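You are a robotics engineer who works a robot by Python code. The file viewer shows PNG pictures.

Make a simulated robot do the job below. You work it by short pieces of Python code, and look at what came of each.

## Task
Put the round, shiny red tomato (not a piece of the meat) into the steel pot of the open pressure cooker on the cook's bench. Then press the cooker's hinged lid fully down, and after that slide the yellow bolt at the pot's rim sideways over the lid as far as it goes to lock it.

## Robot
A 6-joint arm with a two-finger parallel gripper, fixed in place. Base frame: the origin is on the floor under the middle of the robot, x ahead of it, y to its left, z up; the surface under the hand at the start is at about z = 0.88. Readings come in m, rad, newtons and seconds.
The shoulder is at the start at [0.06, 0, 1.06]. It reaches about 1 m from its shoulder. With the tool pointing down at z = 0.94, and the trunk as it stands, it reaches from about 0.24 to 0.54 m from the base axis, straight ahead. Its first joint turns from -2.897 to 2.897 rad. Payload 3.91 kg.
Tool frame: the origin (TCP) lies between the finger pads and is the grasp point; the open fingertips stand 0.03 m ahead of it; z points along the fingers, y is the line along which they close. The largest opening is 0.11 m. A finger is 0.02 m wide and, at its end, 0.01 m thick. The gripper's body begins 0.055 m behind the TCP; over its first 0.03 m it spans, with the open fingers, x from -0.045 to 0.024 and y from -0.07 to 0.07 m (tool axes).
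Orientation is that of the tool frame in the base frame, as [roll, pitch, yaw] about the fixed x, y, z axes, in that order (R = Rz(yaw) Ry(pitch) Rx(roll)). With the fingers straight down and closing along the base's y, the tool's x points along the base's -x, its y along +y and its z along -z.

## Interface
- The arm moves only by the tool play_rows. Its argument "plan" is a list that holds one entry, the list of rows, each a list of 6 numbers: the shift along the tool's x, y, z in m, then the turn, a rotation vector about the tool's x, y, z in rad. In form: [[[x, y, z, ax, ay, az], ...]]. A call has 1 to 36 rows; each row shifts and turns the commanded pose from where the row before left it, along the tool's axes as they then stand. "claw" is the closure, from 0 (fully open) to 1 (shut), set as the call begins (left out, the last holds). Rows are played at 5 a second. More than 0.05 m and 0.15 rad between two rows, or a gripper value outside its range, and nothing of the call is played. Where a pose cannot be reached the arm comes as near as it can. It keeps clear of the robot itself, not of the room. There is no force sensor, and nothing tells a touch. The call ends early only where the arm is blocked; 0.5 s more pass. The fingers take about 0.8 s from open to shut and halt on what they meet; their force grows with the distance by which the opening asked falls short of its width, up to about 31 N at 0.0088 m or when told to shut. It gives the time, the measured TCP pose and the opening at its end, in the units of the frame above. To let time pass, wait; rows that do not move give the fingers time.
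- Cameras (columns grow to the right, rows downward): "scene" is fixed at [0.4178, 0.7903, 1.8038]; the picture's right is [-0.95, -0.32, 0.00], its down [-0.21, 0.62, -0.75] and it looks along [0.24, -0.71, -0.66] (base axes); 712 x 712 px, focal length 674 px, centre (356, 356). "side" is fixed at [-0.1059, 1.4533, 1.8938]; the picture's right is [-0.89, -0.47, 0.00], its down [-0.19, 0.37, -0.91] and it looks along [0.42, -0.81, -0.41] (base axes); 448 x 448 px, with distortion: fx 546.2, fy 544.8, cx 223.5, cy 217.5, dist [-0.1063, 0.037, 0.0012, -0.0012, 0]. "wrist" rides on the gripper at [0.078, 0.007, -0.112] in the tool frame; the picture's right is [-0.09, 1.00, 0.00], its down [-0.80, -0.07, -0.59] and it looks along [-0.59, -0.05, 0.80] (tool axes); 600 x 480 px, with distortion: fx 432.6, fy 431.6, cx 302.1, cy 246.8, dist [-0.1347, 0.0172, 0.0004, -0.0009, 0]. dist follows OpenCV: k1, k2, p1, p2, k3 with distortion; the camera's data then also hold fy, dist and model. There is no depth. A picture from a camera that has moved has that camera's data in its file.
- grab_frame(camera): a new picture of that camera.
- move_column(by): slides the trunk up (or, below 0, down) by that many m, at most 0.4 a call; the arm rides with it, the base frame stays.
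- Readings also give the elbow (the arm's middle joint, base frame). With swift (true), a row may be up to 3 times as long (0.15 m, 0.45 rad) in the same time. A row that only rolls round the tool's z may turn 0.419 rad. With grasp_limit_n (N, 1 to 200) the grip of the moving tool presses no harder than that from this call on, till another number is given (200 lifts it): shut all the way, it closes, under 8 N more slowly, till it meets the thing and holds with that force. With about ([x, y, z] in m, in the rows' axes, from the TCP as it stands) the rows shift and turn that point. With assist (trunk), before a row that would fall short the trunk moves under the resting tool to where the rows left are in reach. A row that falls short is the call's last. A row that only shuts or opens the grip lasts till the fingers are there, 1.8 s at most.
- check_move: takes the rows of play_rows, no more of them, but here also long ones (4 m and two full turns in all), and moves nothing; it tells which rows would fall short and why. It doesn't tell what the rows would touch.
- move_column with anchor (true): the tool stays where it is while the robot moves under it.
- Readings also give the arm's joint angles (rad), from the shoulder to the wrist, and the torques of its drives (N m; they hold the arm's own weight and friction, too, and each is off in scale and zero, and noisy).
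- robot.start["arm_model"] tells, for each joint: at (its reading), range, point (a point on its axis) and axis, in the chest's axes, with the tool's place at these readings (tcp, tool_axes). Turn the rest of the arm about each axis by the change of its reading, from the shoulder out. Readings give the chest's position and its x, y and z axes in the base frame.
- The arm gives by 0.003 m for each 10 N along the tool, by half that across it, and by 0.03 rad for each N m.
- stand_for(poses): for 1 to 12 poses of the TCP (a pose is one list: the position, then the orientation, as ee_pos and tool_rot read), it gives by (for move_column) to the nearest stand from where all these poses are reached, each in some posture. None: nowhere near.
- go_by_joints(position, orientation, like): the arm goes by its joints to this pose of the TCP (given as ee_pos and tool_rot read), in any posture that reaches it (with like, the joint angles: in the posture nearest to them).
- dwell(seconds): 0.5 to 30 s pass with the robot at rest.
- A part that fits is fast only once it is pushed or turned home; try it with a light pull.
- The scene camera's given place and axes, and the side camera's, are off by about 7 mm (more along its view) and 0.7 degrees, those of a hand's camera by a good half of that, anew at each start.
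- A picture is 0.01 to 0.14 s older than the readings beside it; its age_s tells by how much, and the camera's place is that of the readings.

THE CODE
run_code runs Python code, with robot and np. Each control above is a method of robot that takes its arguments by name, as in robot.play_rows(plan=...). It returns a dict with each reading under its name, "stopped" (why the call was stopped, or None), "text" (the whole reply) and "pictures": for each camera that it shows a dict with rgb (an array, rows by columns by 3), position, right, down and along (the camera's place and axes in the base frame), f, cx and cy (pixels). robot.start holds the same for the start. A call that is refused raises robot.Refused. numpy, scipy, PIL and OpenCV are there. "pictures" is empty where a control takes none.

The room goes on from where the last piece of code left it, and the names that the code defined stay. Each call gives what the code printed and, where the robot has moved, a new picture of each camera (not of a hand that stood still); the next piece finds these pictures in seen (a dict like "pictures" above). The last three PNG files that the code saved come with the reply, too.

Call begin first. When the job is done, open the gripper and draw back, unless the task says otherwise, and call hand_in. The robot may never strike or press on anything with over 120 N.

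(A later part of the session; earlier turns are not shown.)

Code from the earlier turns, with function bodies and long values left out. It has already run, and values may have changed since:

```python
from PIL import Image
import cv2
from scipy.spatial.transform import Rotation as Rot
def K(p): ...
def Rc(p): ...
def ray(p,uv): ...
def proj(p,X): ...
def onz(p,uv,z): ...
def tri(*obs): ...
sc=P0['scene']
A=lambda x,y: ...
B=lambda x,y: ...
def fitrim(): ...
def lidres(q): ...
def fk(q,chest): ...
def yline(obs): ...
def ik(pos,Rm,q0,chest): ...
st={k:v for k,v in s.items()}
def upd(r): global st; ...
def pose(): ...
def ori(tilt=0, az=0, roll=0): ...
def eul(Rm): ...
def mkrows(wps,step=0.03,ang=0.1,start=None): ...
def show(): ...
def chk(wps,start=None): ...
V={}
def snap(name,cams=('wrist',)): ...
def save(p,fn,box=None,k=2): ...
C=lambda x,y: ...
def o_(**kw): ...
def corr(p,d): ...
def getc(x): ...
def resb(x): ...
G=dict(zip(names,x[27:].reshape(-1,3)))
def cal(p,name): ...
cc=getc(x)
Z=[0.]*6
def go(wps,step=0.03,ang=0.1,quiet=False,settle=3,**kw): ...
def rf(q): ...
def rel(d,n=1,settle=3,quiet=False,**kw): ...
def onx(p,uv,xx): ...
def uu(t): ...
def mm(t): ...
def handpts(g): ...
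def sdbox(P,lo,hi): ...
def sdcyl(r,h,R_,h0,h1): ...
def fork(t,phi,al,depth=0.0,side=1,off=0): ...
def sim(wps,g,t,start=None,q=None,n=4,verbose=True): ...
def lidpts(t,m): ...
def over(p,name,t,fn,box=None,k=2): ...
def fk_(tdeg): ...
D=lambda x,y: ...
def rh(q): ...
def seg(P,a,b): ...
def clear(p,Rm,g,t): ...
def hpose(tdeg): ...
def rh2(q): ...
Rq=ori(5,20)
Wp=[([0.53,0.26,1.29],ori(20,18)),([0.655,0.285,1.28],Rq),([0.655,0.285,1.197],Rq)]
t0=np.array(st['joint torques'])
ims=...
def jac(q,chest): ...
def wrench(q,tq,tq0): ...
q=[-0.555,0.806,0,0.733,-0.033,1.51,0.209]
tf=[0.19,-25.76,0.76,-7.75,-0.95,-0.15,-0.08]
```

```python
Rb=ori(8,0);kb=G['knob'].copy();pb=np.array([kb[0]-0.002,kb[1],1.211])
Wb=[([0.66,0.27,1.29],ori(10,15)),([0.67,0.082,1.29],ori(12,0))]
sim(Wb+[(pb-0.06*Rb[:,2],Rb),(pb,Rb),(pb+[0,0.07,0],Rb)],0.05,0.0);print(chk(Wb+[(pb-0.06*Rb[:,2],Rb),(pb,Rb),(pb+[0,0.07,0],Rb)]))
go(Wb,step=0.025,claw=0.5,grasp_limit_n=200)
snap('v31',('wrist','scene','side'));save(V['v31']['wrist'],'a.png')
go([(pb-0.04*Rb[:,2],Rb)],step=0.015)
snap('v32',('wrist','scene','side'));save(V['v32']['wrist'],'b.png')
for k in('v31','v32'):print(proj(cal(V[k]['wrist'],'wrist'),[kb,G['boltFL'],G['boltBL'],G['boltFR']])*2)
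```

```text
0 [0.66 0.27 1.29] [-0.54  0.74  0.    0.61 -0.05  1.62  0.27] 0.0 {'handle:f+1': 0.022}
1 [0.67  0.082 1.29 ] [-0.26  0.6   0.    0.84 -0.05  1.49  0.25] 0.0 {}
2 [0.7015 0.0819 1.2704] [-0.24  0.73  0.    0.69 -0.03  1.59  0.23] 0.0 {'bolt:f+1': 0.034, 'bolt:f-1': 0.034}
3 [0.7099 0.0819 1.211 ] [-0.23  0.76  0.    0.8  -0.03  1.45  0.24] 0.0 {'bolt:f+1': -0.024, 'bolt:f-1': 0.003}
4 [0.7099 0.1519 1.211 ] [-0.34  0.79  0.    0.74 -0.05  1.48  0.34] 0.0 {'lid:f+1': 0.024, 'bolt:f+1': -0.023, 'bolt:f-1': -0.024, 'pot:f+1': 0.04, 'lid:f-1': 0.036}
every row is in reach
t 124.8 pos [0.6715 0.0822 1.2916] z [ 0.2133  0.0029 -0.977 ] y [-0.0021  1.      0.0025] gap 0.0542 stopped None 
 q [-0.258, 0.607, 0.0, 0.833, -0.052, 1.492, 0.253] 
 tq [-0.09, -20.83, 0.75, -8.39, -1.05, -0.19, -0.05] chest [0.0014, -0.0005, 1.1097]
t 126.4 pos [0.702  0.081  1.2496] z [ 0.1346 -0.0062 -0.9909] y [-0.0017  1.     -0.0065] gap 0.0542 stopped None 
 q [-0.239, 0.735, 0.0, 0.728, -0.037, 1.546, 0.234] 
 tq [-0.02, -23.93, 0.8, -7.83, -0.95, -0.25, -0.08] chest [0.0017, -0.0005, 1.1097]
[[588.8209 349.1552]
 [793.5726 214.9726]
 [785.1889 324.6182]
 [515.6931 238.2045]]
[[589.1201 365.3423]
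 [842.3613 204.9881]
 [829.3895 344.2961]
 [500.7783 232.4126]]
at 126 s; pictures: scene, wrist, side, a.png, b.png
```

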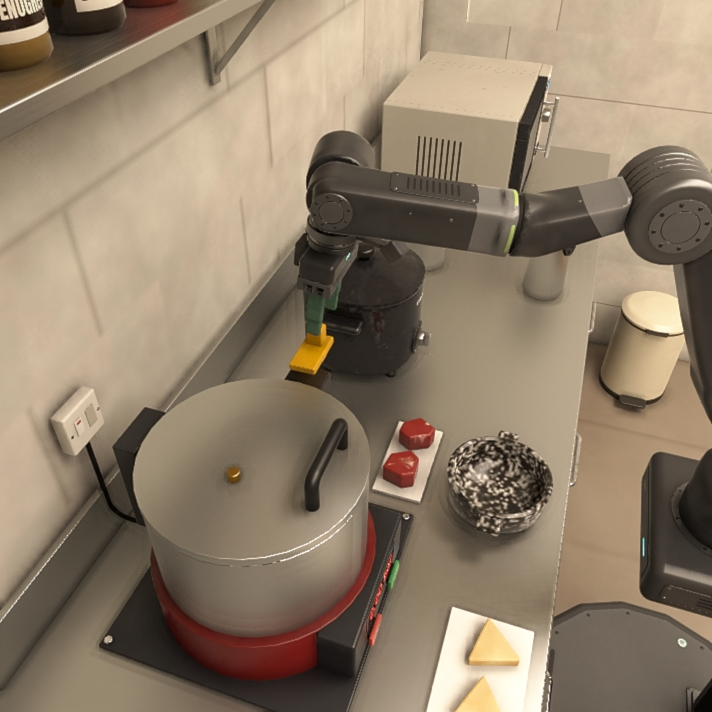

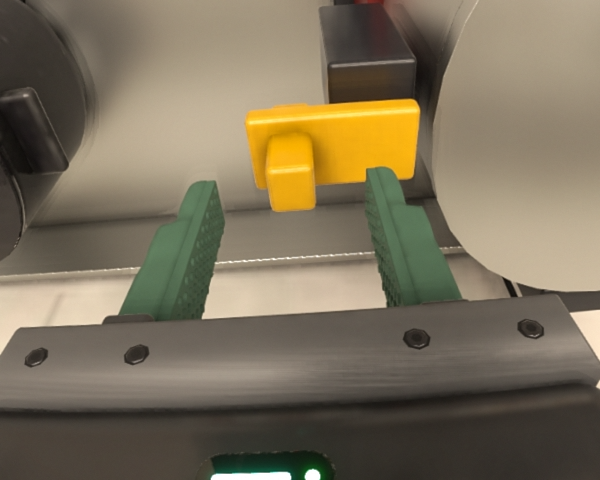

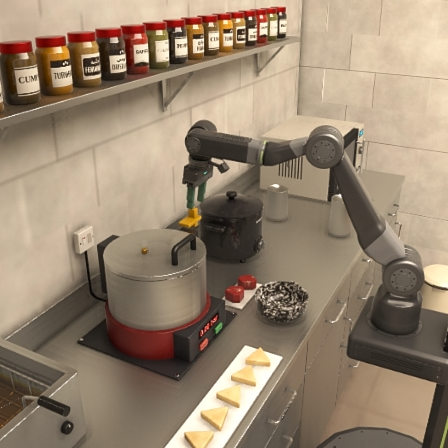

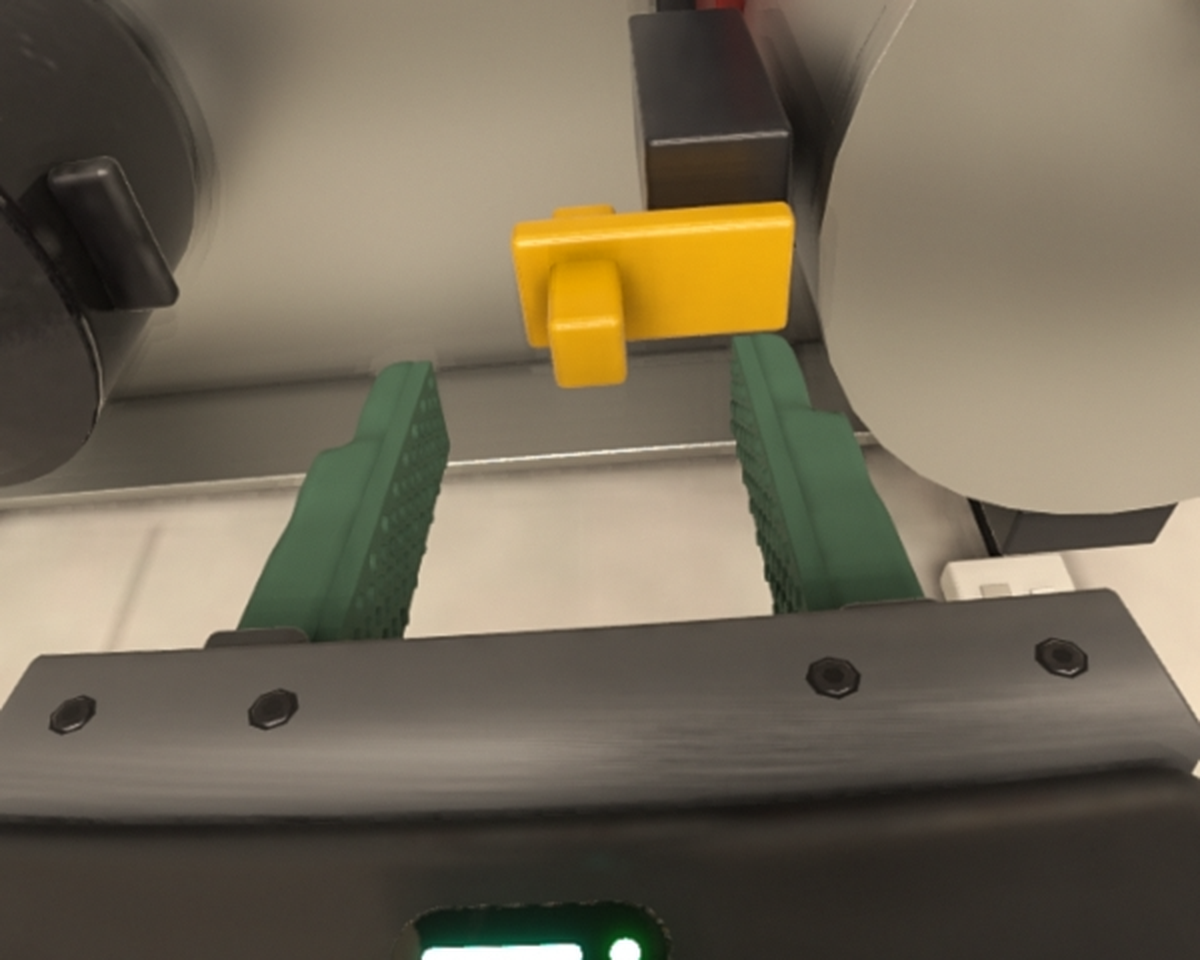

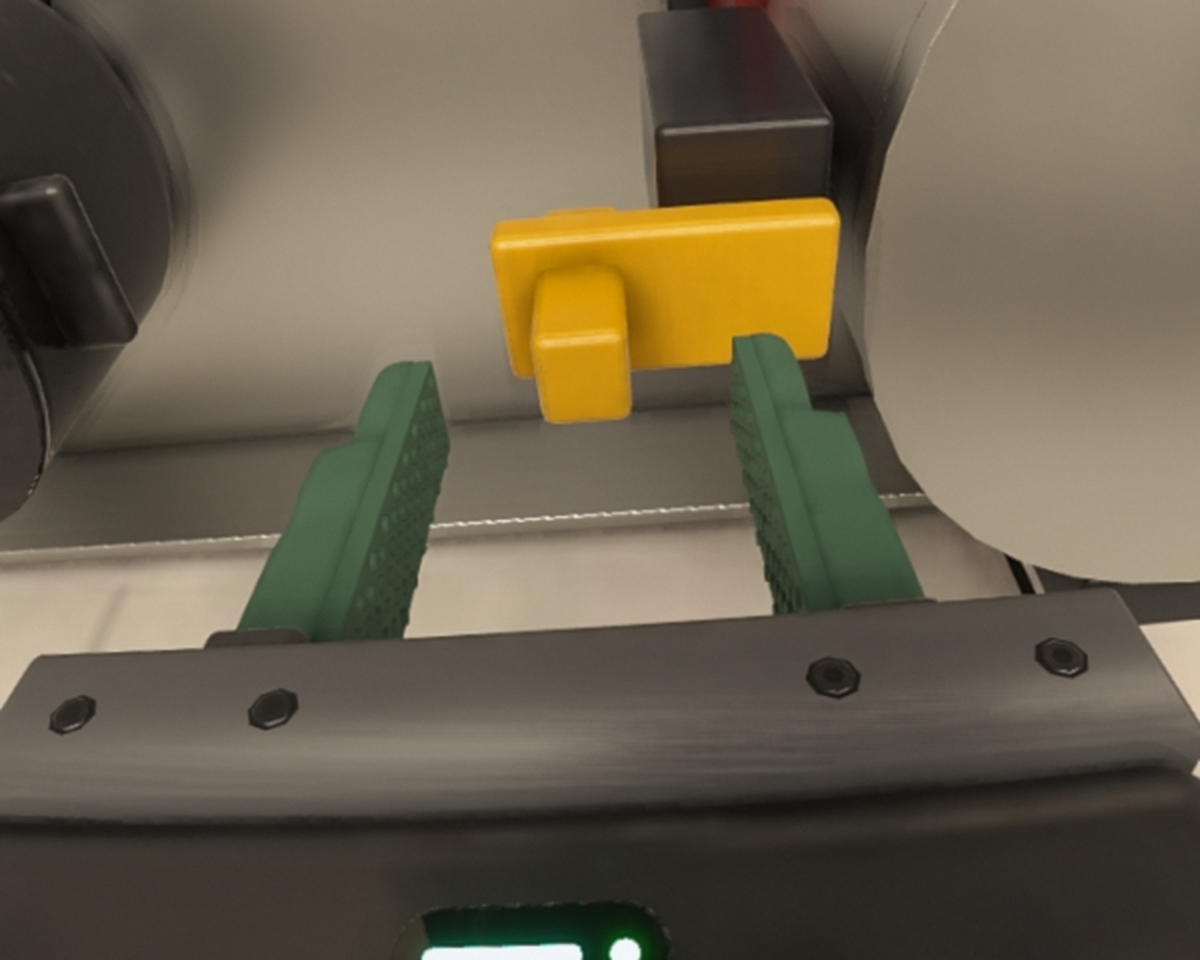

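```python
w31=cal(V['v31']['wrist'],'wrist');w32=cal(V['v32']['wrist'],'wrist')
kb2,e=tri((w31,C(589,354)),(w32,C(584,380)),(cc['v4'],C(398,414)),(cc['v5'],C(151,412)),(cc['v2'],C(292,83)));print(kb2,e)
fl,e=tri((w31,C(792,219)),(w32,C(837,217)),(cc['v4'],C(543,322)),(cc['v5'],C(243,337)));print(fl,e)
pb=np.array([kb2[0]-0.002,kb2[1],fl[2]+0.031+0.006]);print(pb)
go([(pb,Rb)],step=0.008)
tq0=np.array(st['joint torques'])
upd(robot.play_rows(plan=[[Z]*3],claw=1-0.012/0.11));show()
snap('v33',('wrist','scene','side'));save(V['v33']['wrist'],'a.png');save(V['v33']['scene'],'b.png',(240,260,400,420),6)
```

```text
[0.7152 0.0811 1.2014] [0.0005, 0.0017, 0.0009, 0.0021, 0.0016]
[0.6972 0.1407 1.1703] [0.0006, 0.0009, 0.0004, 0.0007]
[0.7132 0.0811 1.2073]
t 128.3 pos [0.7139 0.0818 1.2073] z [ 0.1415 -0.0029 -0.9899] y [-0.0041  1.     -0.0036] gap 0.0542 stopped None 
 q [-0.234, 0.77, 0.0, 0.784, -0.035, 1.449, 0.232] 
 tq [0.02, -24.53, 0.87, -7.83, -0.96, -0.14, -0.07] chest [0.0017, -0.0005, 1.1097]
t 129.5 pos [0.7135 0.0814 1.2077] z [ 0.1395  0.002  -0.9902] y [-0.0028  1.      0.0016] gap 0.0199 stopped None 
 q [-0.232, 0.771, 0.0, 0.78, -0.031, 1.454, 0.232] 
 tq [-0.06, -22.9, 0.81, -7.35, -0.74, -0.2, -0.09] chest [0.0014, -0.0006, 1.1097]
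at 130 s; pictures: scene, wrist, side, a.png, b.png
```

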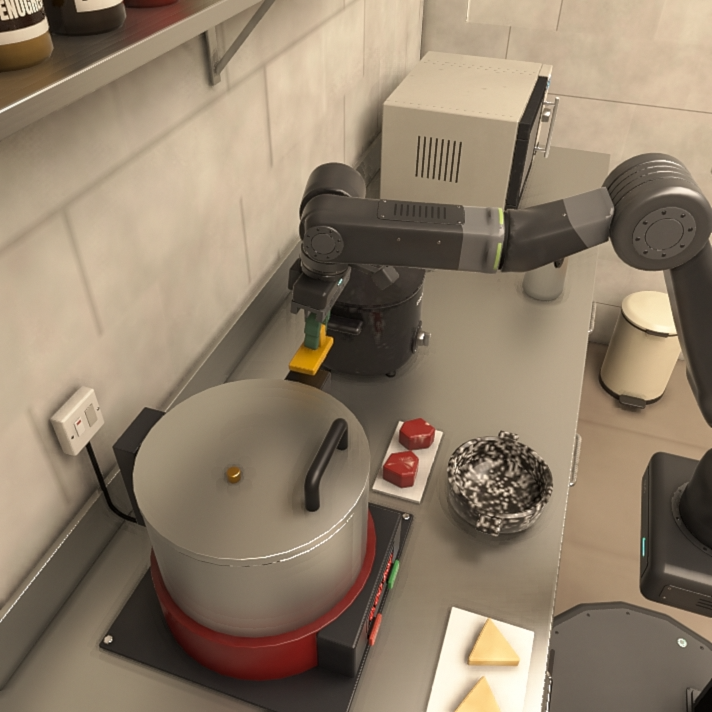

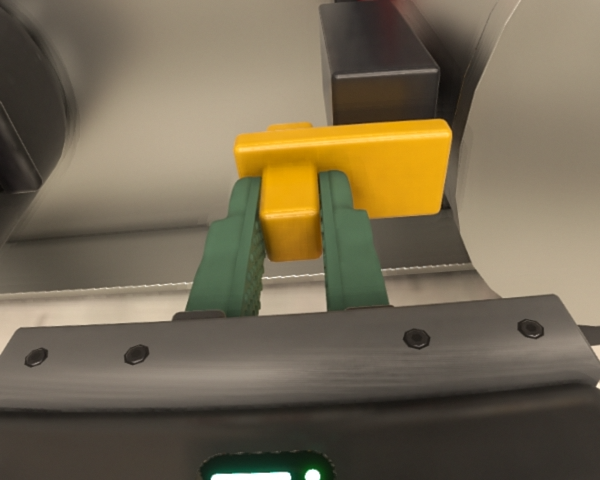

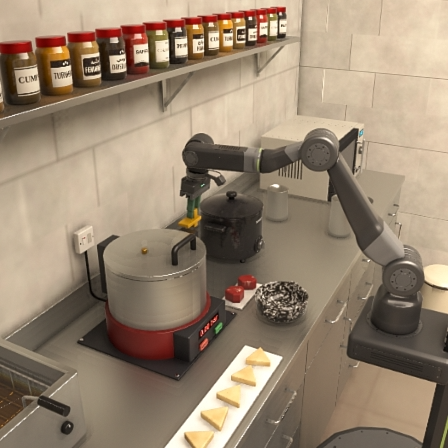

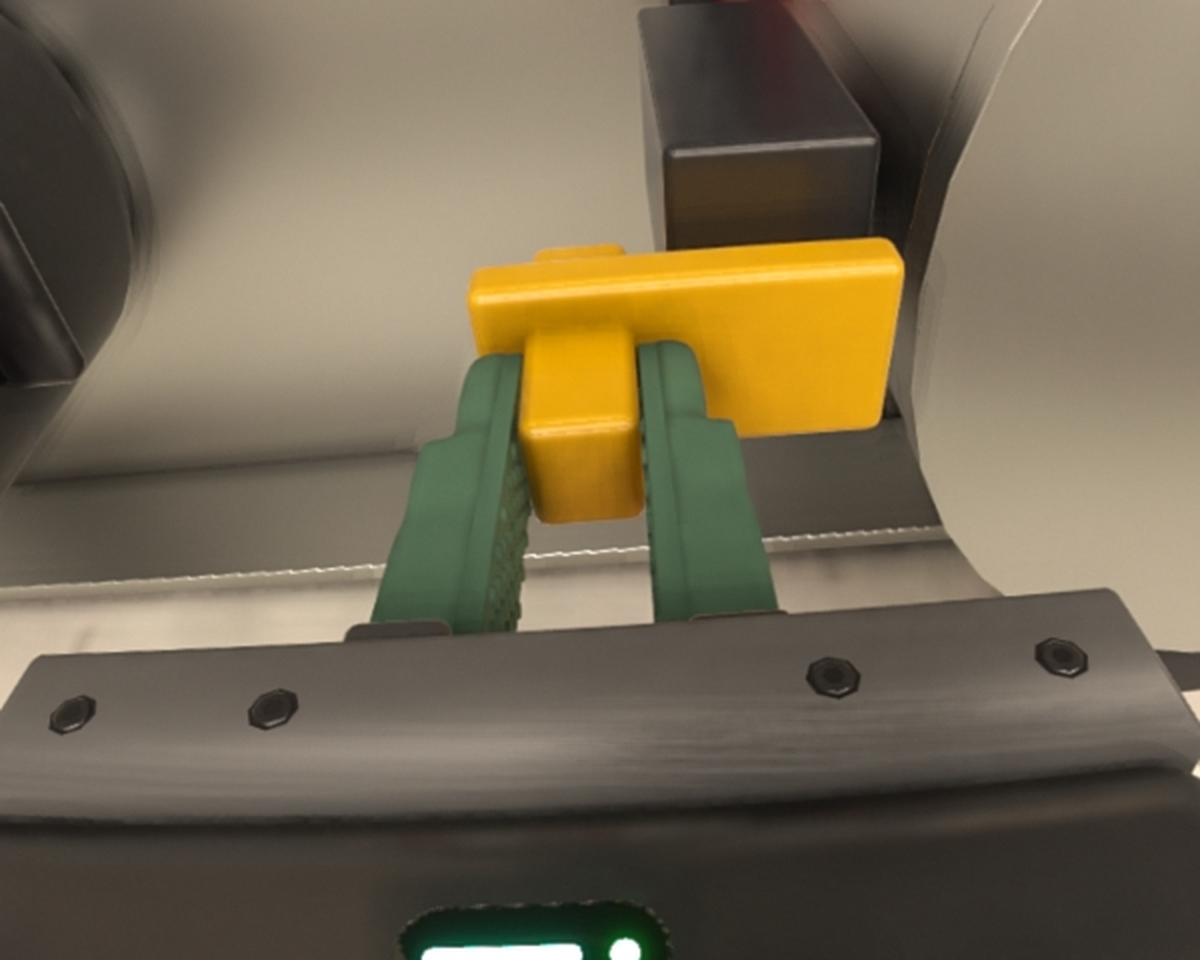

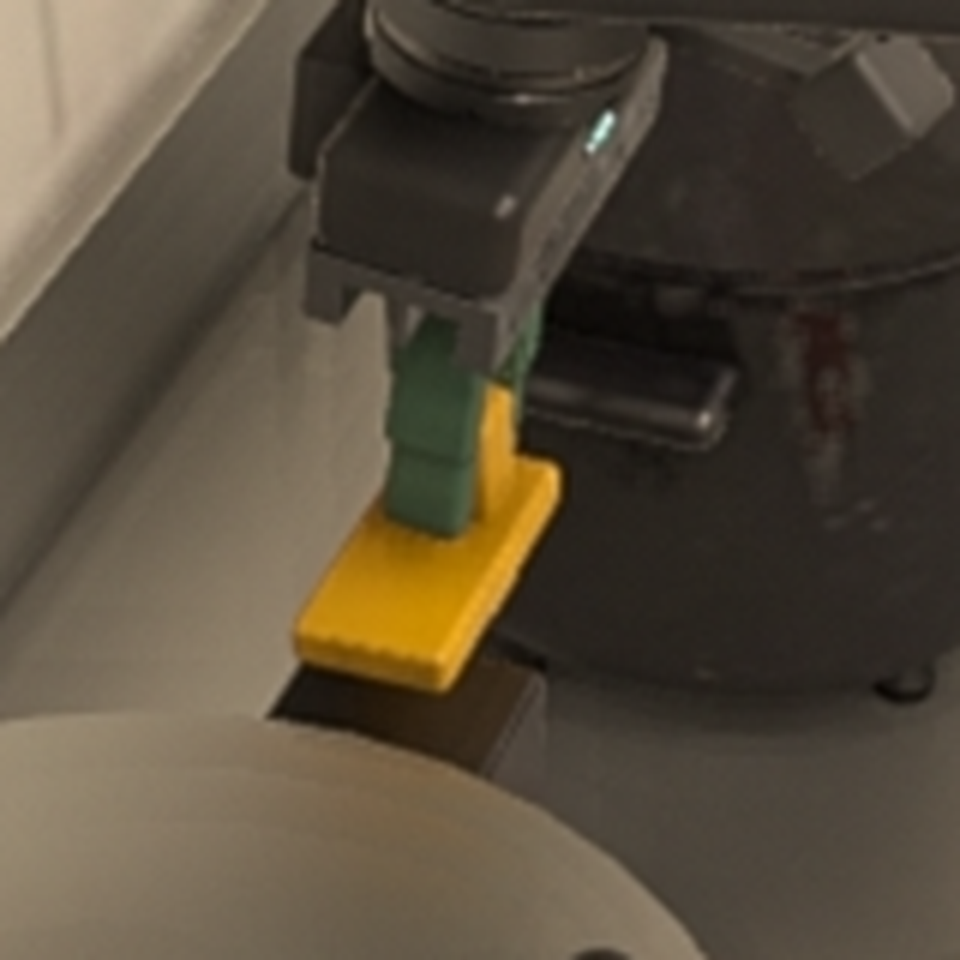

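```python
def slide(n,d=0.004,lim=16):
    for i in range(n):
        r=rel([0,d,0],n=2,settle=2,quiet=True);w,_=wrench(r['joint angles'],r['joint torques'],tq0)
        Fy=(r['joint torques'][0]-tq0[0])/0.655
        print(r['ee_pos'],'Fy',round(Fy,1),w[:3].round(1),r['finger_gap'],r['stopped'])
        if abs(Fy)>lim or r['stopped']: break
slide(18)
snap('v34',('wrist','scene','side'));save(V['v34']['wrist'],'a.png');save(V['v34']['scene'],'b.png',(220,280,380,440),6)
```

```text
[0.7123, 0.0837, 1.2078] Fy -1.2 [-3.3 -1.6  1.9] 0.0199 None
[0.7122, 0.0899, 1.207] Fy -1.4 [-3.1 -1.8  4.2] 0.0199 None
[0.7136, 0.0921, 1.2075] Fy -1.4 [-0.5 -1.4  2.7] 0.0199 None
[0.7134, 0.0969, 1.2086] Fy -1.8 [ 0.3 -1.6  0.1] 0.0199 None
[0.7127, 0.1021, 1.2072] Fy -1.6 [ 2.9 -1.   4.2] 0.0199 None
[0.713, 0.1051, 1.209] Fy -2.0 [ 3.2 -1.4  2.6] 0.0199 None
[0.7128, 0.1096, 1.2083] Fy -1.6 [ 0.1 -1.5  2. ] 0.0199 None
[0.7127, 0.1127, 1.2076] Fy -1.4 [ 1.  -1.1 -0.2] 0.0199 None
[0.7131, 0.1184, 1.2083] Fy 0.2 [-6.6 -0.8 -2.5] 0.0199 None
[0.7135, 0.1203, 1.2067] Fy -3.1 [-0.1 -3.   0.5] 0.0199 None
[0.7135, 0.1203, 1.2067] Fy -10.3 [  0.  -10.3  -0.6] 0.0199 None
[0.7135, 0.1204, 1.2067] Fy -18.9 [ -1.1 -19.3  -1.4] 0.0199 None
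at 140 s; pictures: scene, wrist, side, a.png, b.png
```

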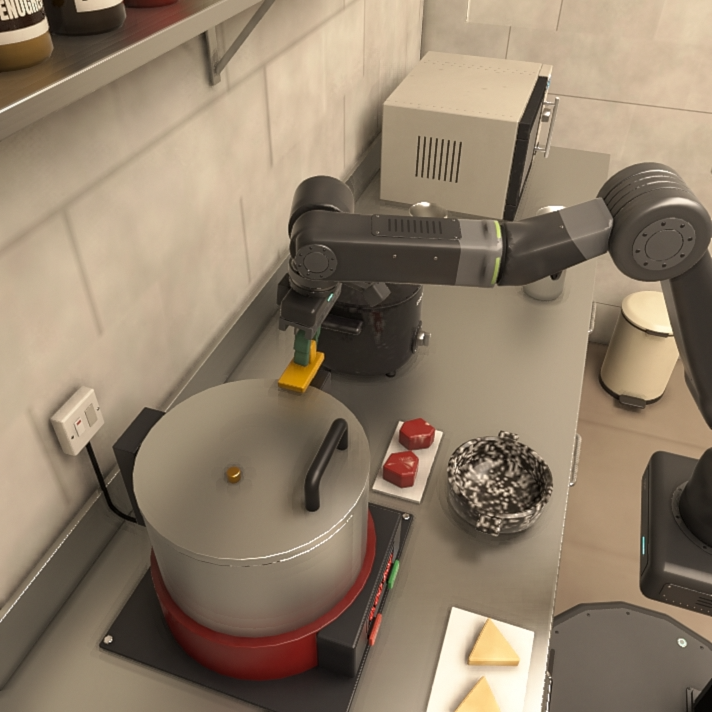

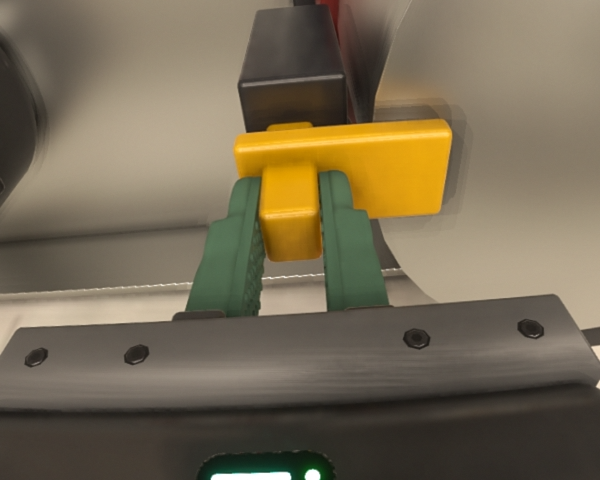

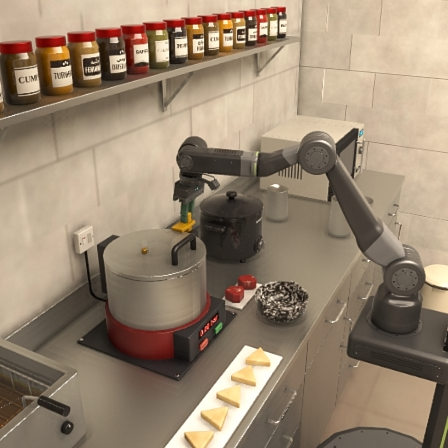

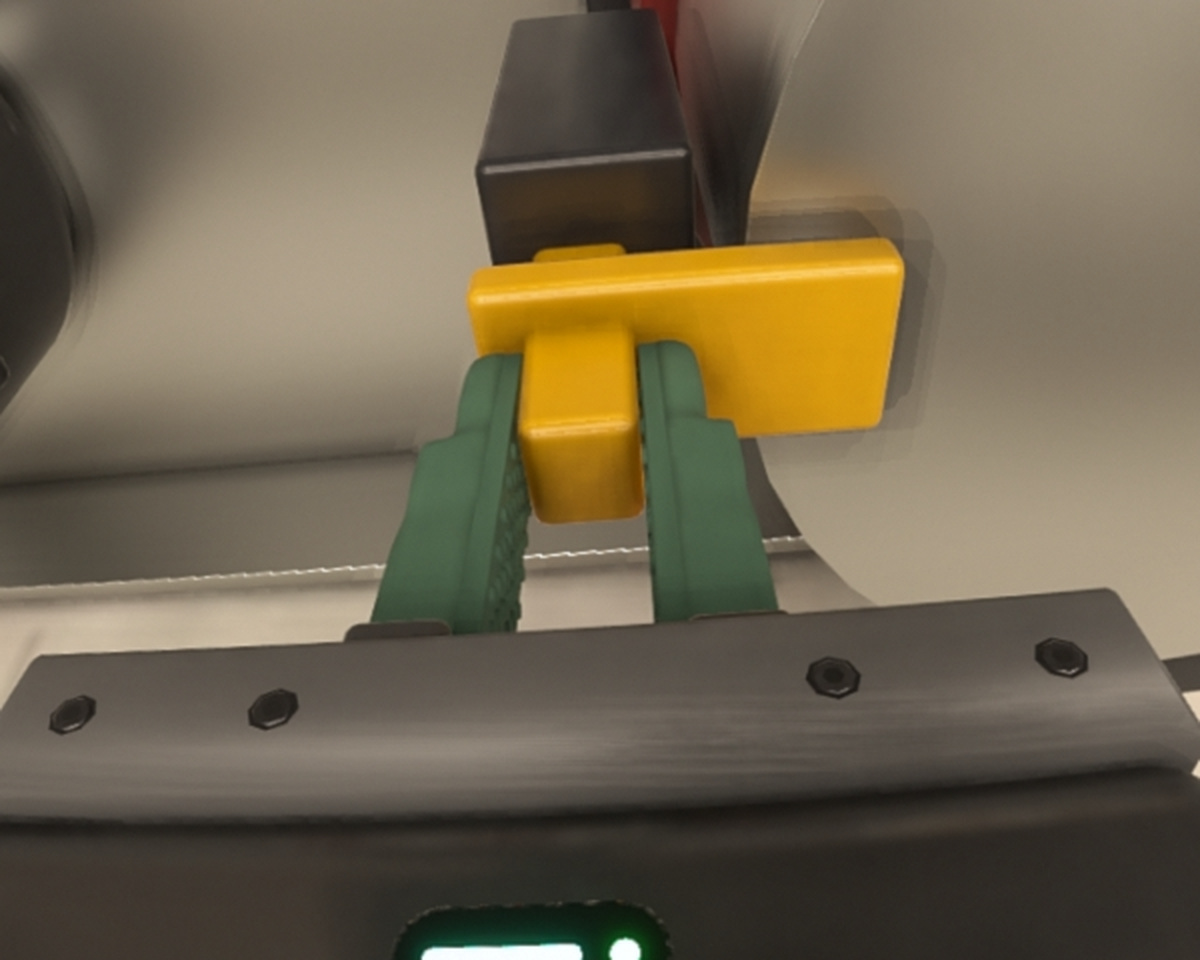

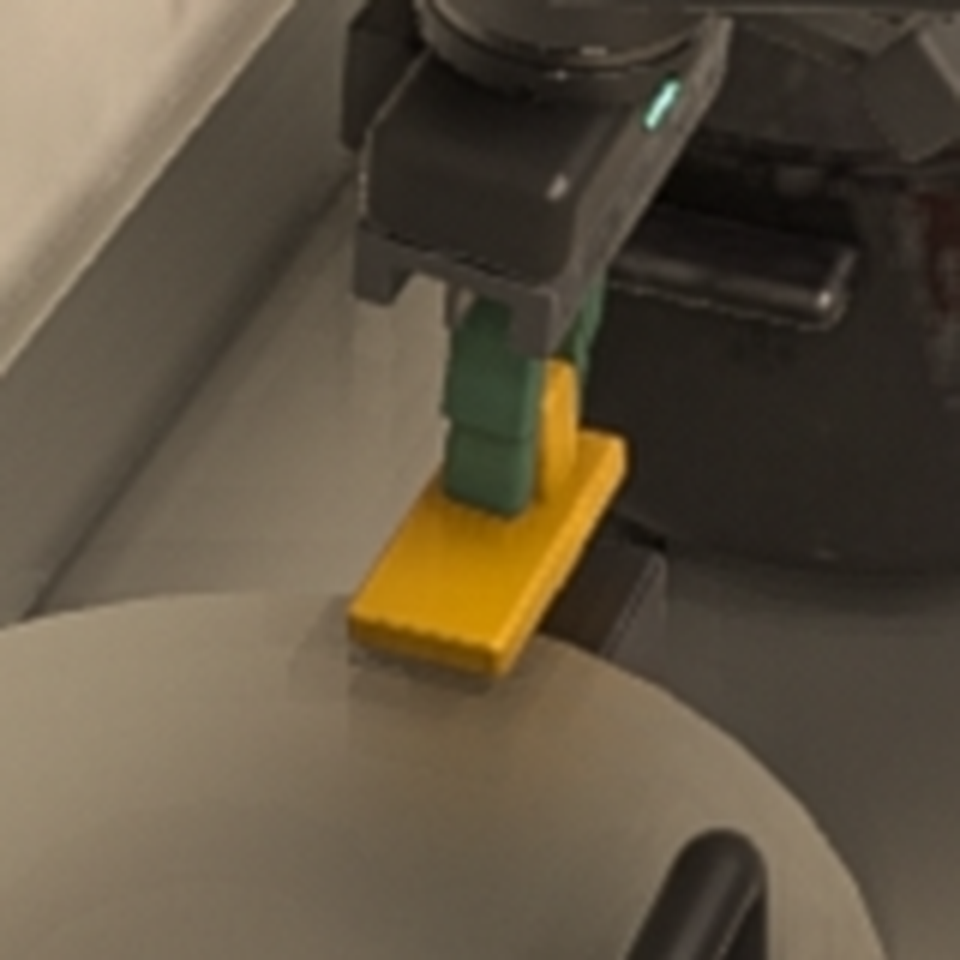

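```python
rel([0,-0.006,0],n=3)
upd(robot.play_rows(plan=[[Z]*3],claw=0.55));show()
p,Rm=pose()
go([(p+[-0.008,0,0.06],Rm)],step=0.012)
Wv=[([0.58,0.12,1.28],ori(25,0)),([0.57,0.13,1.17],ori(55,0))]
sim(Wv,0.11,0.0);print(chk(Wv))
go(Wv[:1],step=0.025,claw=0)
snap('v35',('wrist','scene','side'));save(V['v35']['wrist'],'a.png');save(V['v35']['scene'],'b.png',(220,280,380,440),6)
w=cal(V['v35']['wrist'],'wrist');print(proj(w,[kb2+[0,0.04,0],fl+[0,0.04,0]])*2)
```

```text
t 141.8 pos [0.7135 0.1204 1.2067] z [ 0.1376 -0.0017 -0.9905] y [ 0.0008  1.     -0.0016] gap 0.0199 stopped None 
 q [-0.295, 0.791, 0.0, 0.75, -0.044, 1.468, 0.297] 
 tq [-5.06, -23.43, 0.83, -9.39, 1.13, -1.36, -0.15] chest [0.0014, 0.0002, 1.1095]
t 143.4 pos [0.7138 0.1238 1.2065] z [ 0.1455 -0.001  -0.9894] y [ 0.0027  1.     -0.0006] gap 0.0495 stopped None 
 q [-0.298, 0.787, 0.0, 0.757, -0.042, 1.457, 0.302] 
 tq [-0.39, -24.58, 0.88, -8.14, -0.93, -0.08, -0.13] chest [0.0019, 0.0003, 1.1093]
t 145.3 pos [0.707  0.1247 1.2681] z [ 0.1455  0.0015 -0.9894] y [0.0004 1.     0.0016] gap 0.0495 stopped None 
 q [-0.302, 0.759, 0.0, 0.635, -0.042, 1.604, 0.298] 
 tq [0.14, -24.88, 0.7, -7.82, -0.92, -0.23, -0.08] chest [0.0019, 0.0003, 1.1093]
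0 [0.58 0.12 1.28] [-0.41  0.32  0.    1.34 -0.19  1.09  0.47] 0.0 {'bolt:f-1': 0.037}
1 [0.57 0.13 1.17] [-0.27  0.34  0.    1.99 -2.09  0.26  2.27] 0.0 {'lid:f+1': 0.008, 'pot:f+1': 0.017}
every row is in reach
t 147.2 pos [0.5788 0.1184 1.2807] z [ 0.4196  0.0005 -0.9077] y [0.0019 1.     0.0014] gap 0.1098 stopped None 
 q [-0.408, 0.318, 0.0, 1.333, -0.187, 1.096, 0.461] 
 tq [0.39, -13.67, 0.75, -8.43, -0.96, -0.33, -0.12] chest [0.0002, 0.0007, 1.1106]
[[618.2035 480.2034]
 [782.5133 363.6763]]
at 147 s; pictures: scene, wrist, side, a.png, b.png
```

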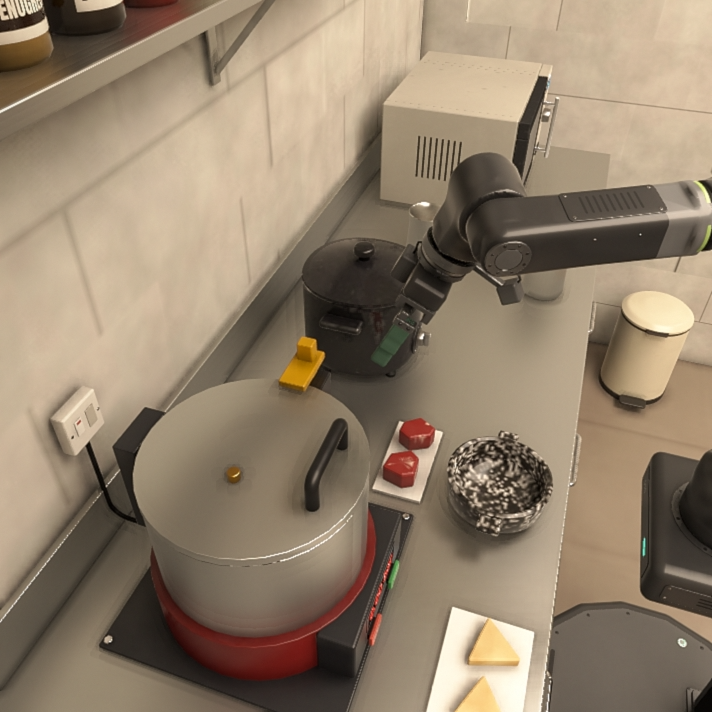

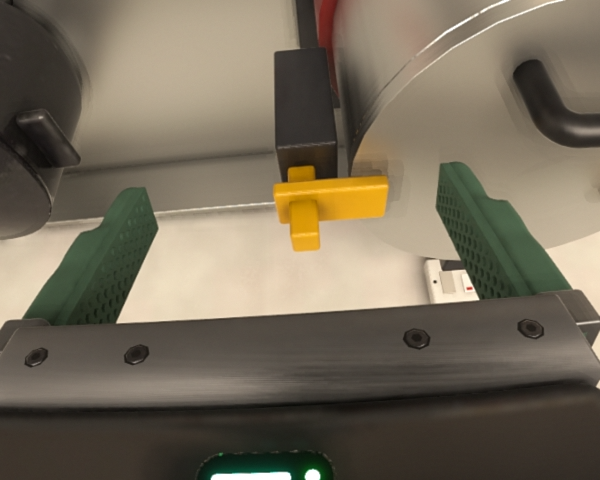

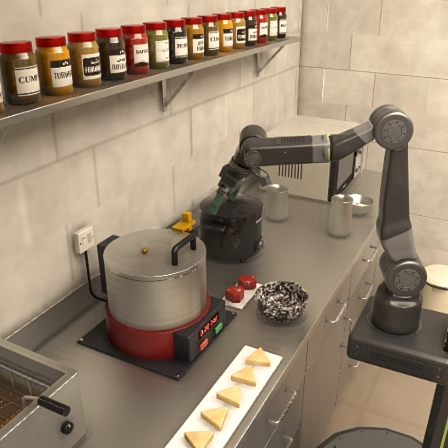

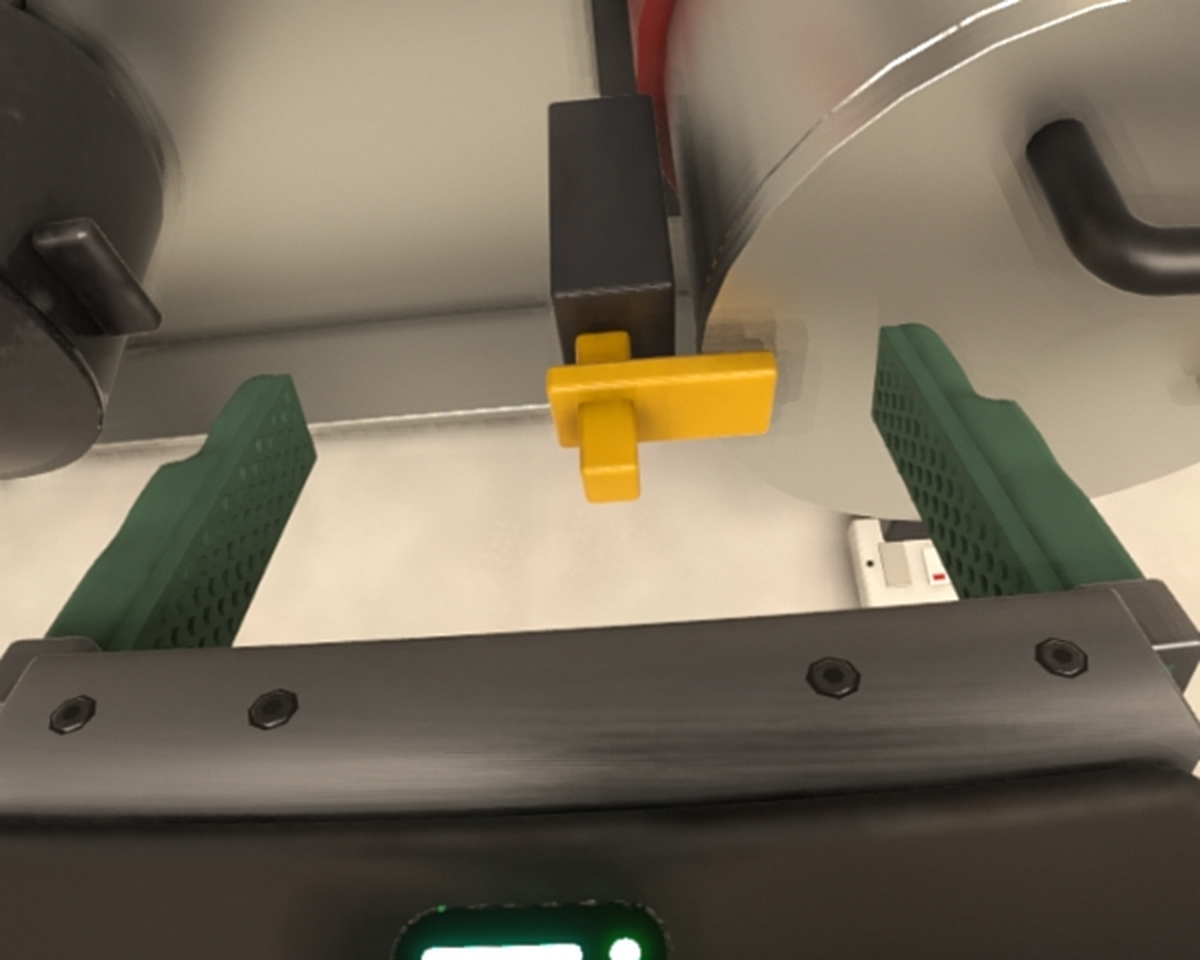

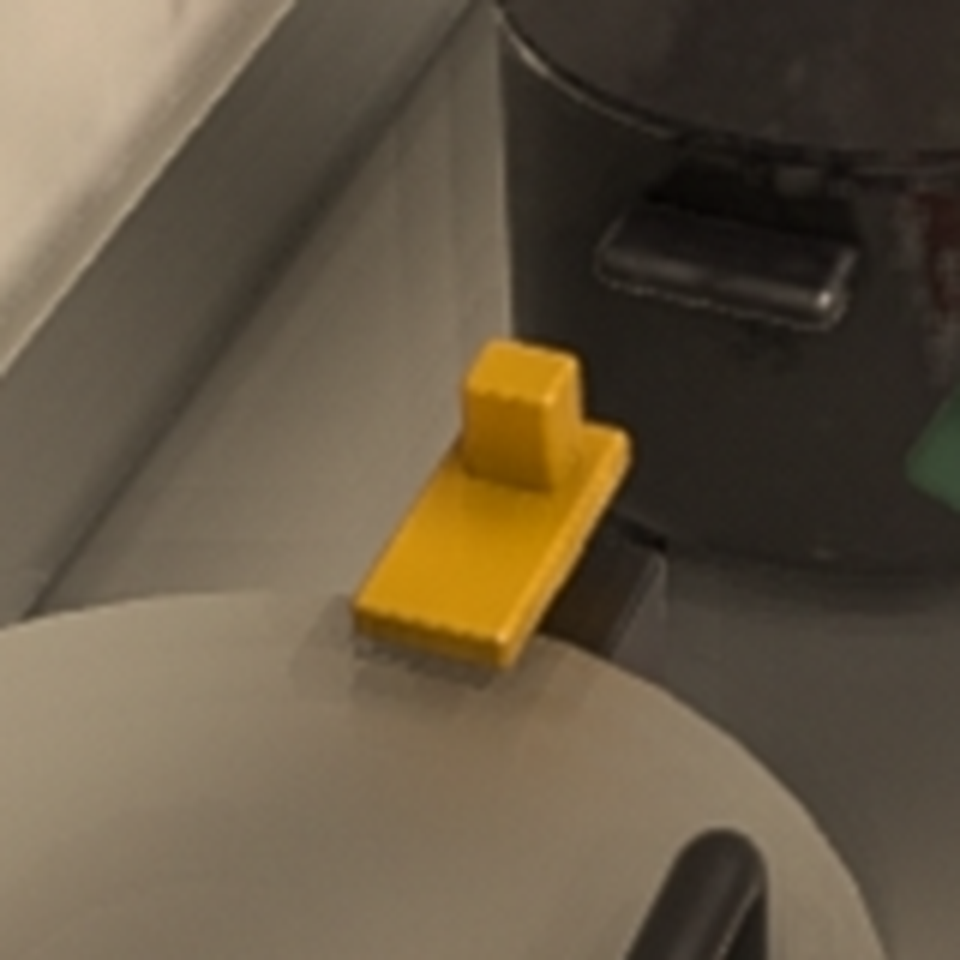

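```python
def tipimg(p):
    a=p['rgb'].astype(float);return np.clip((a[...,0]-a[...,2])/(a[...,0]+a[...,2]+1)-0.25,0,0.35)/0.35
def tippos(p):
    m=tipimg(p);out=[]
    big=cv2.resize(m[335:400,270:340].astype(np.float32),None,fx=10,fy=10,interpolation=cv2.INTER_CUBIC)>0.5
    n,lab,stt,_=cv2.connectedComponentsWithStats(big.astype(np.uint8));big=lab==1+np.argmax(stt[1:,4])
    vs,us=np.nonzero(big);uv=np.c_[270+(us+.5)/10-.5,335+(vs+.5)/10-.5]
    c=cal(p,'scene');M=Rc(c);d=np.c_[(uv[:,0]-356)/c['f'],(uv[:,1]-356)/c['f'],np.ones(len(uv))]@M
    X=c['position']+d*((1.162-c['position'][2])/d[:,2])[:,None]
    sel=[X[(X[:,0]>a)&(X[:,0]<a+0.002),1].max() for a in np.arange(0.702,0.726,0.002)]
    return round(float(np.mean(sel)),4)
for k in('v30','v33','v34','v35'):print(k,tippos(V[k]['scene']))
Image.fromarray(np.hstack([np.array(Image.fromarray(V[k]['scene']['rgb']).crop((270,340,330,400)).resize((600,600),Image.BICUBIC)) for k in('v34','v35')])).save('a.png')
```

```text
Traceback (most recent call last):
  File "code39", line 13, in <module>
    for k in('v30','v33','v34','v35'):print(k,tippos(V[k]['scene']))
                                              ~~~~~~^^^^^^^^^^^^^^^
  File "code39", line 11, in tippos
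    sel=[X[(X[:,0]>a)&(X[:,0]<a+0.002),1].max() for a in np.arange(0.702,0.726,0.002)]
         ~~~~~~~~~~~~~~~~~~~~~~~~~~~~~~~~~~~~^^
ValueError: zero-size array to reduction operation maximum which has no identity
at 147 s; pictures: none, as the robot has not moved
```

```python
print(V['v35']['scene']['rgb'][378,298],V['v35']['scene']['rgb'][400,298],V['v35']['scene']['rgb'][370,335])
def tipimg(p):
    a=p['rgb'].astype(float);return np.clip((a[...,0]-a[...,2]-30)/90,0,1)
for k in('v30','v33','v34','v35'):
    try: print(k,tippos(V[k]['scene']))
    except Exception as e: print(k,e)
Image.fromarray(np.hstack([np.array(Image.fromarray(V[k]['scene']['rgb']).crop((270,340,330,400)).resize((600,600),Image.BICUBIC)) for k in('v34','v35')])).save('a.png')
```

```text
[202 140  10] [120 100  74] [40 35 29]
v30 attempt to get argmax of an empty sequence
v33 0.1392
v34 0.1767
v35 0.1737
at 147 s; pictures: a.png
```

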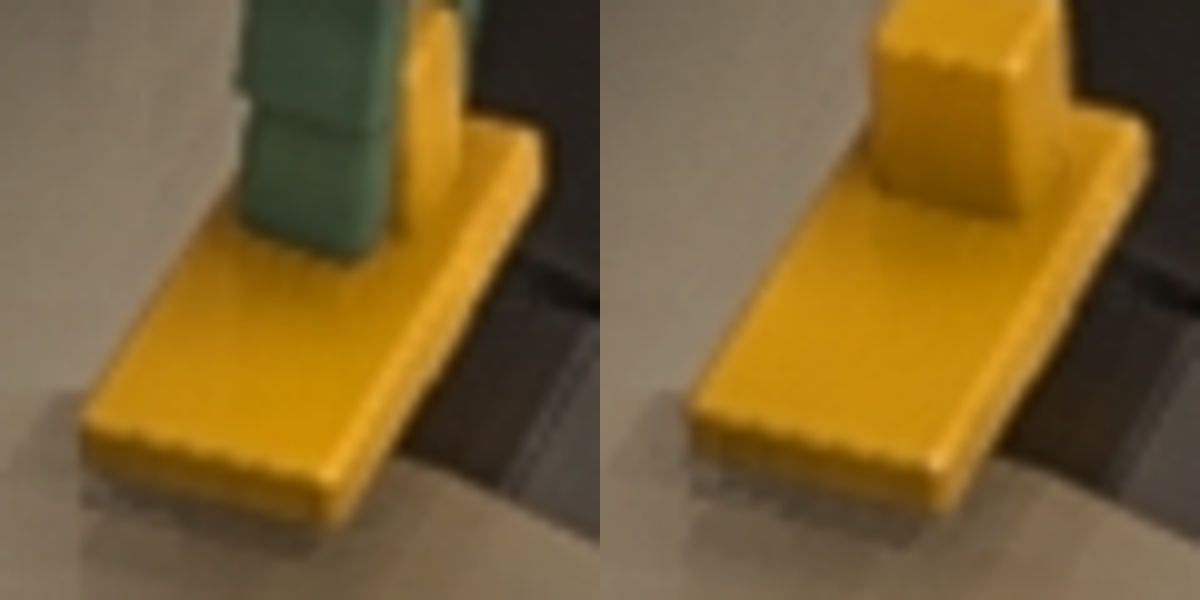

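```python
pb2=np.array([0.7135,0.118,1.208])
go([(pb2-0.06*Rb[:,2],Rb)],step=0.025,claw=0.5)
go([(pb2,Rb)],step=0.01)
rel([0,0.01,0],n=3)
tq0=np.array(st['joint torques'])
print(tippos(snap('t',('scene',))['scene']))
for i in range(12):
    r=rel([0,0.002,0],n=2,settle=2,quiet=True);Fy=(r['joint torques'][0]-tq0[0])/0.655
    print(r['ee_pos'],round(Fy,1),r['finger_gap'],tippos(snap('t',('scene',))['scene']))
    if abs(Fy)>9: break
for i in range(6):
    r=rel([0,-0.0015,0],n=2,settle=2,quiet=True);Fy=(r['joint torques'][0]-tq0[0])/0.655
    print('back',r['ee_pos'],round(Fy,1),r['finger_gap'],tippos(snap('t',('scene',))['scene']))
```

```text
t 149.2 pos [0.7046 0.1174 1.2655] z [ 0.1395 -0.0018 -0.9902] y [ 0.0018  1.     -0.0016] gap 0.0553 stopped None 
 q [-0.293, 0.757, 0.0, 0.644, -0.04, 1.604, 0.29] 
 tq [0.13, -24.72, 0.7, -7.83, -0.96, -0.24, -0.09] chest [0.0013, 0.0002, 1.1094]
t 151.1 pos [0.7146 0.1203 1.2073] z [ 0.1395 -0.0015 -0.9902] y [-0.0004  1.     -0.0016] gap 0.0553 stopped None 
 q [-0.291, 0.789, 0.0, 0.749, -0.04, 1.468, 0.293] 
 tq [0.27, -25.18, 0.62, -8.27, -0.95, -0.1, -0.11] chest [0.0012, 0.0002, 1.1094]
t 152.4 pos [0.7137 0.1308 1.2084] z [ 0.1395 -0.0018 -0.9902] y [ 0.0018  1.     -0.0016] gap 0.0553 stopped None 
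 q [-0.307, 0.792, 0.0, 0.742, -0.042, 1.471, 0.309] 
 tq [0.44, -24.64, 0.8, -8.33, -0.9, -0.1, -0.12] chest [0.0012, 0.0003, 1.1094]
0.1737
[0.7138, 0.1314, 1.2089] -0.3 0.0553 0.1738
[0.7144, 0.1341, 1.2097] -0.2 0.0553 0.1738
[0.7138, 0.1357, 1.2089] -2.2 0.0552 0.1737
[0.7133, 0.1361, 1.2091] -2.2 0.0552 0.1757
[0.7126, 0.1384, 1.2093] -4.8 0.0559 0.1766
[0.7126, 0.1387, 1.2092] -7.5 0.0563 0.1765
[0.7131, 0.1378, 1.2093] -10.3 0.0568 0.1765
back [0.7131, 0.1376, 1.2093] -8.3 0.0563 0.1765
back [0.7131, 0.1374, 1.2094] -6.4 0.056 0.1766
back [0.7126, 0.1379, 1.2088] -4.4 0.0556 0.1765
back [0.7126, 0.1377, 1.2088] -2.4 0.0553 0.1765
back [0.7125, 0.1364, 1.2091] -0.5 0.055 0.1765
back [0.7122, 0.1358, 1.2088] -0.5 0.055 0.1766
at 164 s; pictures: scene, wrist, side
```

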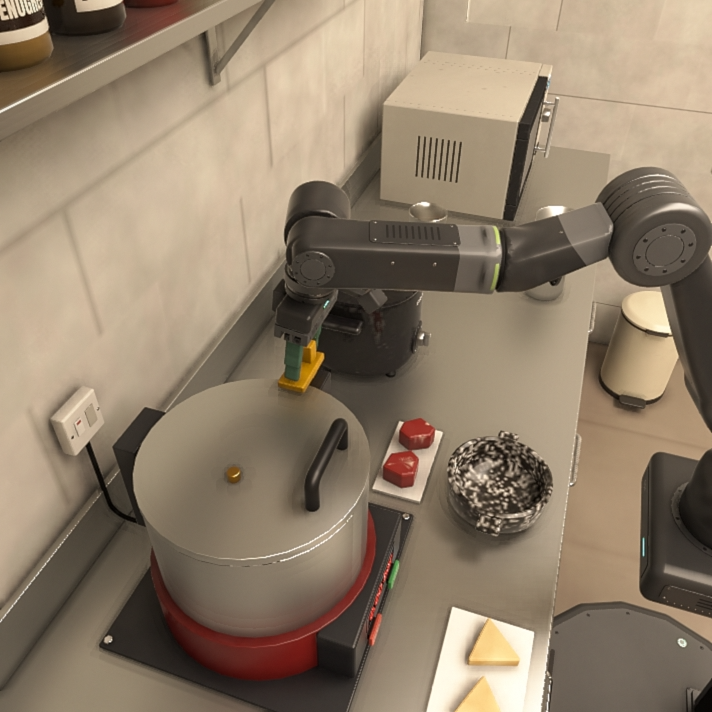

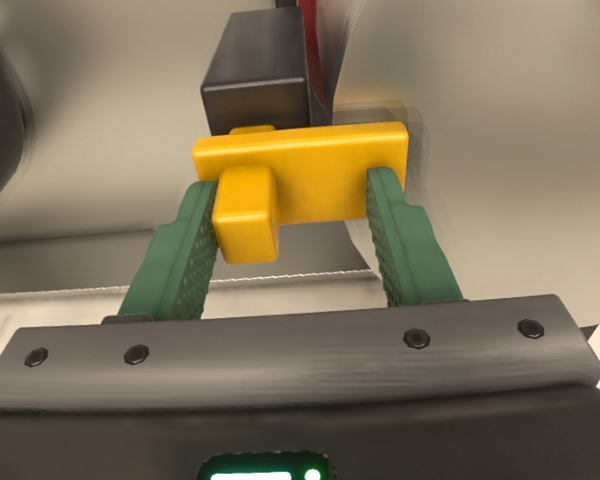

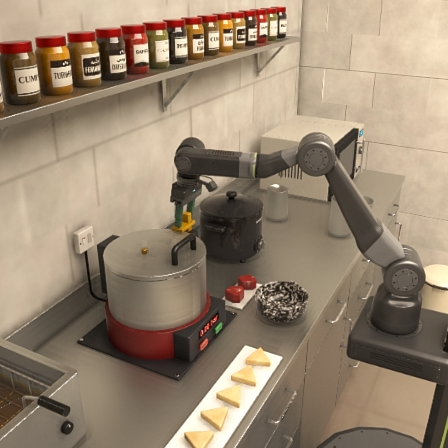

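```python
rel([0,-0.012,0],n=4)
p,Rm=pose()
go([(p+[-0.008,0,0.07],Rm)],step=0.012)
go([([0.42,0.08,1.33],ori(25,25))],step=0.03,claw=0)
upd(robot.dwell(seconds=3))
snap('end',('wrist','scene','side'));print('bolt tip',tippos(V['end']['scene']))
save(V['end']['wrist'],'a.png')
d=np.abs(V['end']['scene']['rgb'].astype(int)-sc['rgb'].astype(int)).max(2)
Image.fromarray(np.clip(d*4,0,255).astype(np.uint8)).save('b.png')
```

```text
t 165.7 pos [0.712  0.124  1.2088] z [ 0.1395 -0.0015 -0.9902] y [-0.0004  1.     -0.0016] gap 0.055 stopped None 
 q [-0.297, 0.789, 0.0, 0.75, -0.04, 1.468, 0.3] 
 tq [0.0, -25.09, 0.64, -7.97, -0.97, -0.16, -0.07] chest [0.0021, 0.0008, 1.1099]
t 167.6 pos [0.7051 0.1241 1.279 ] z [ 0.1395 -0.0018 -0.9902] y [ 0.0018  1.     -0.0016] gap 0.055 stopped None 
 q [-0.3, 0.763, 0.0, 0.6, -0.042, 1.642, 0.297] 
 tq [-0.05, -24.38, 0.69, -8.24, -0.95, -0.12, -0.04] chest [0.0021, 0.0008, 1.1099]
t 170.9 pos [0.4232 0.0758 1.3293] z [ 0.3821  0.1841 -0.9056] y [-0.4279  0.9038  0.0033] gap 0.1098 stopped None 
 q [-0.363, -0.08, 0.0, 1.56, 0.038, 1.225, -0.086] 
 tq [0.21, -3.97, 0.76, -8.56, -0.83, -0.5, -0.1] chest [0.0002, -0.0006, 1.1103]
bolt tip 0.1767
at 174 s; pictures: scene, wrist, side, a.png, b.png
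```

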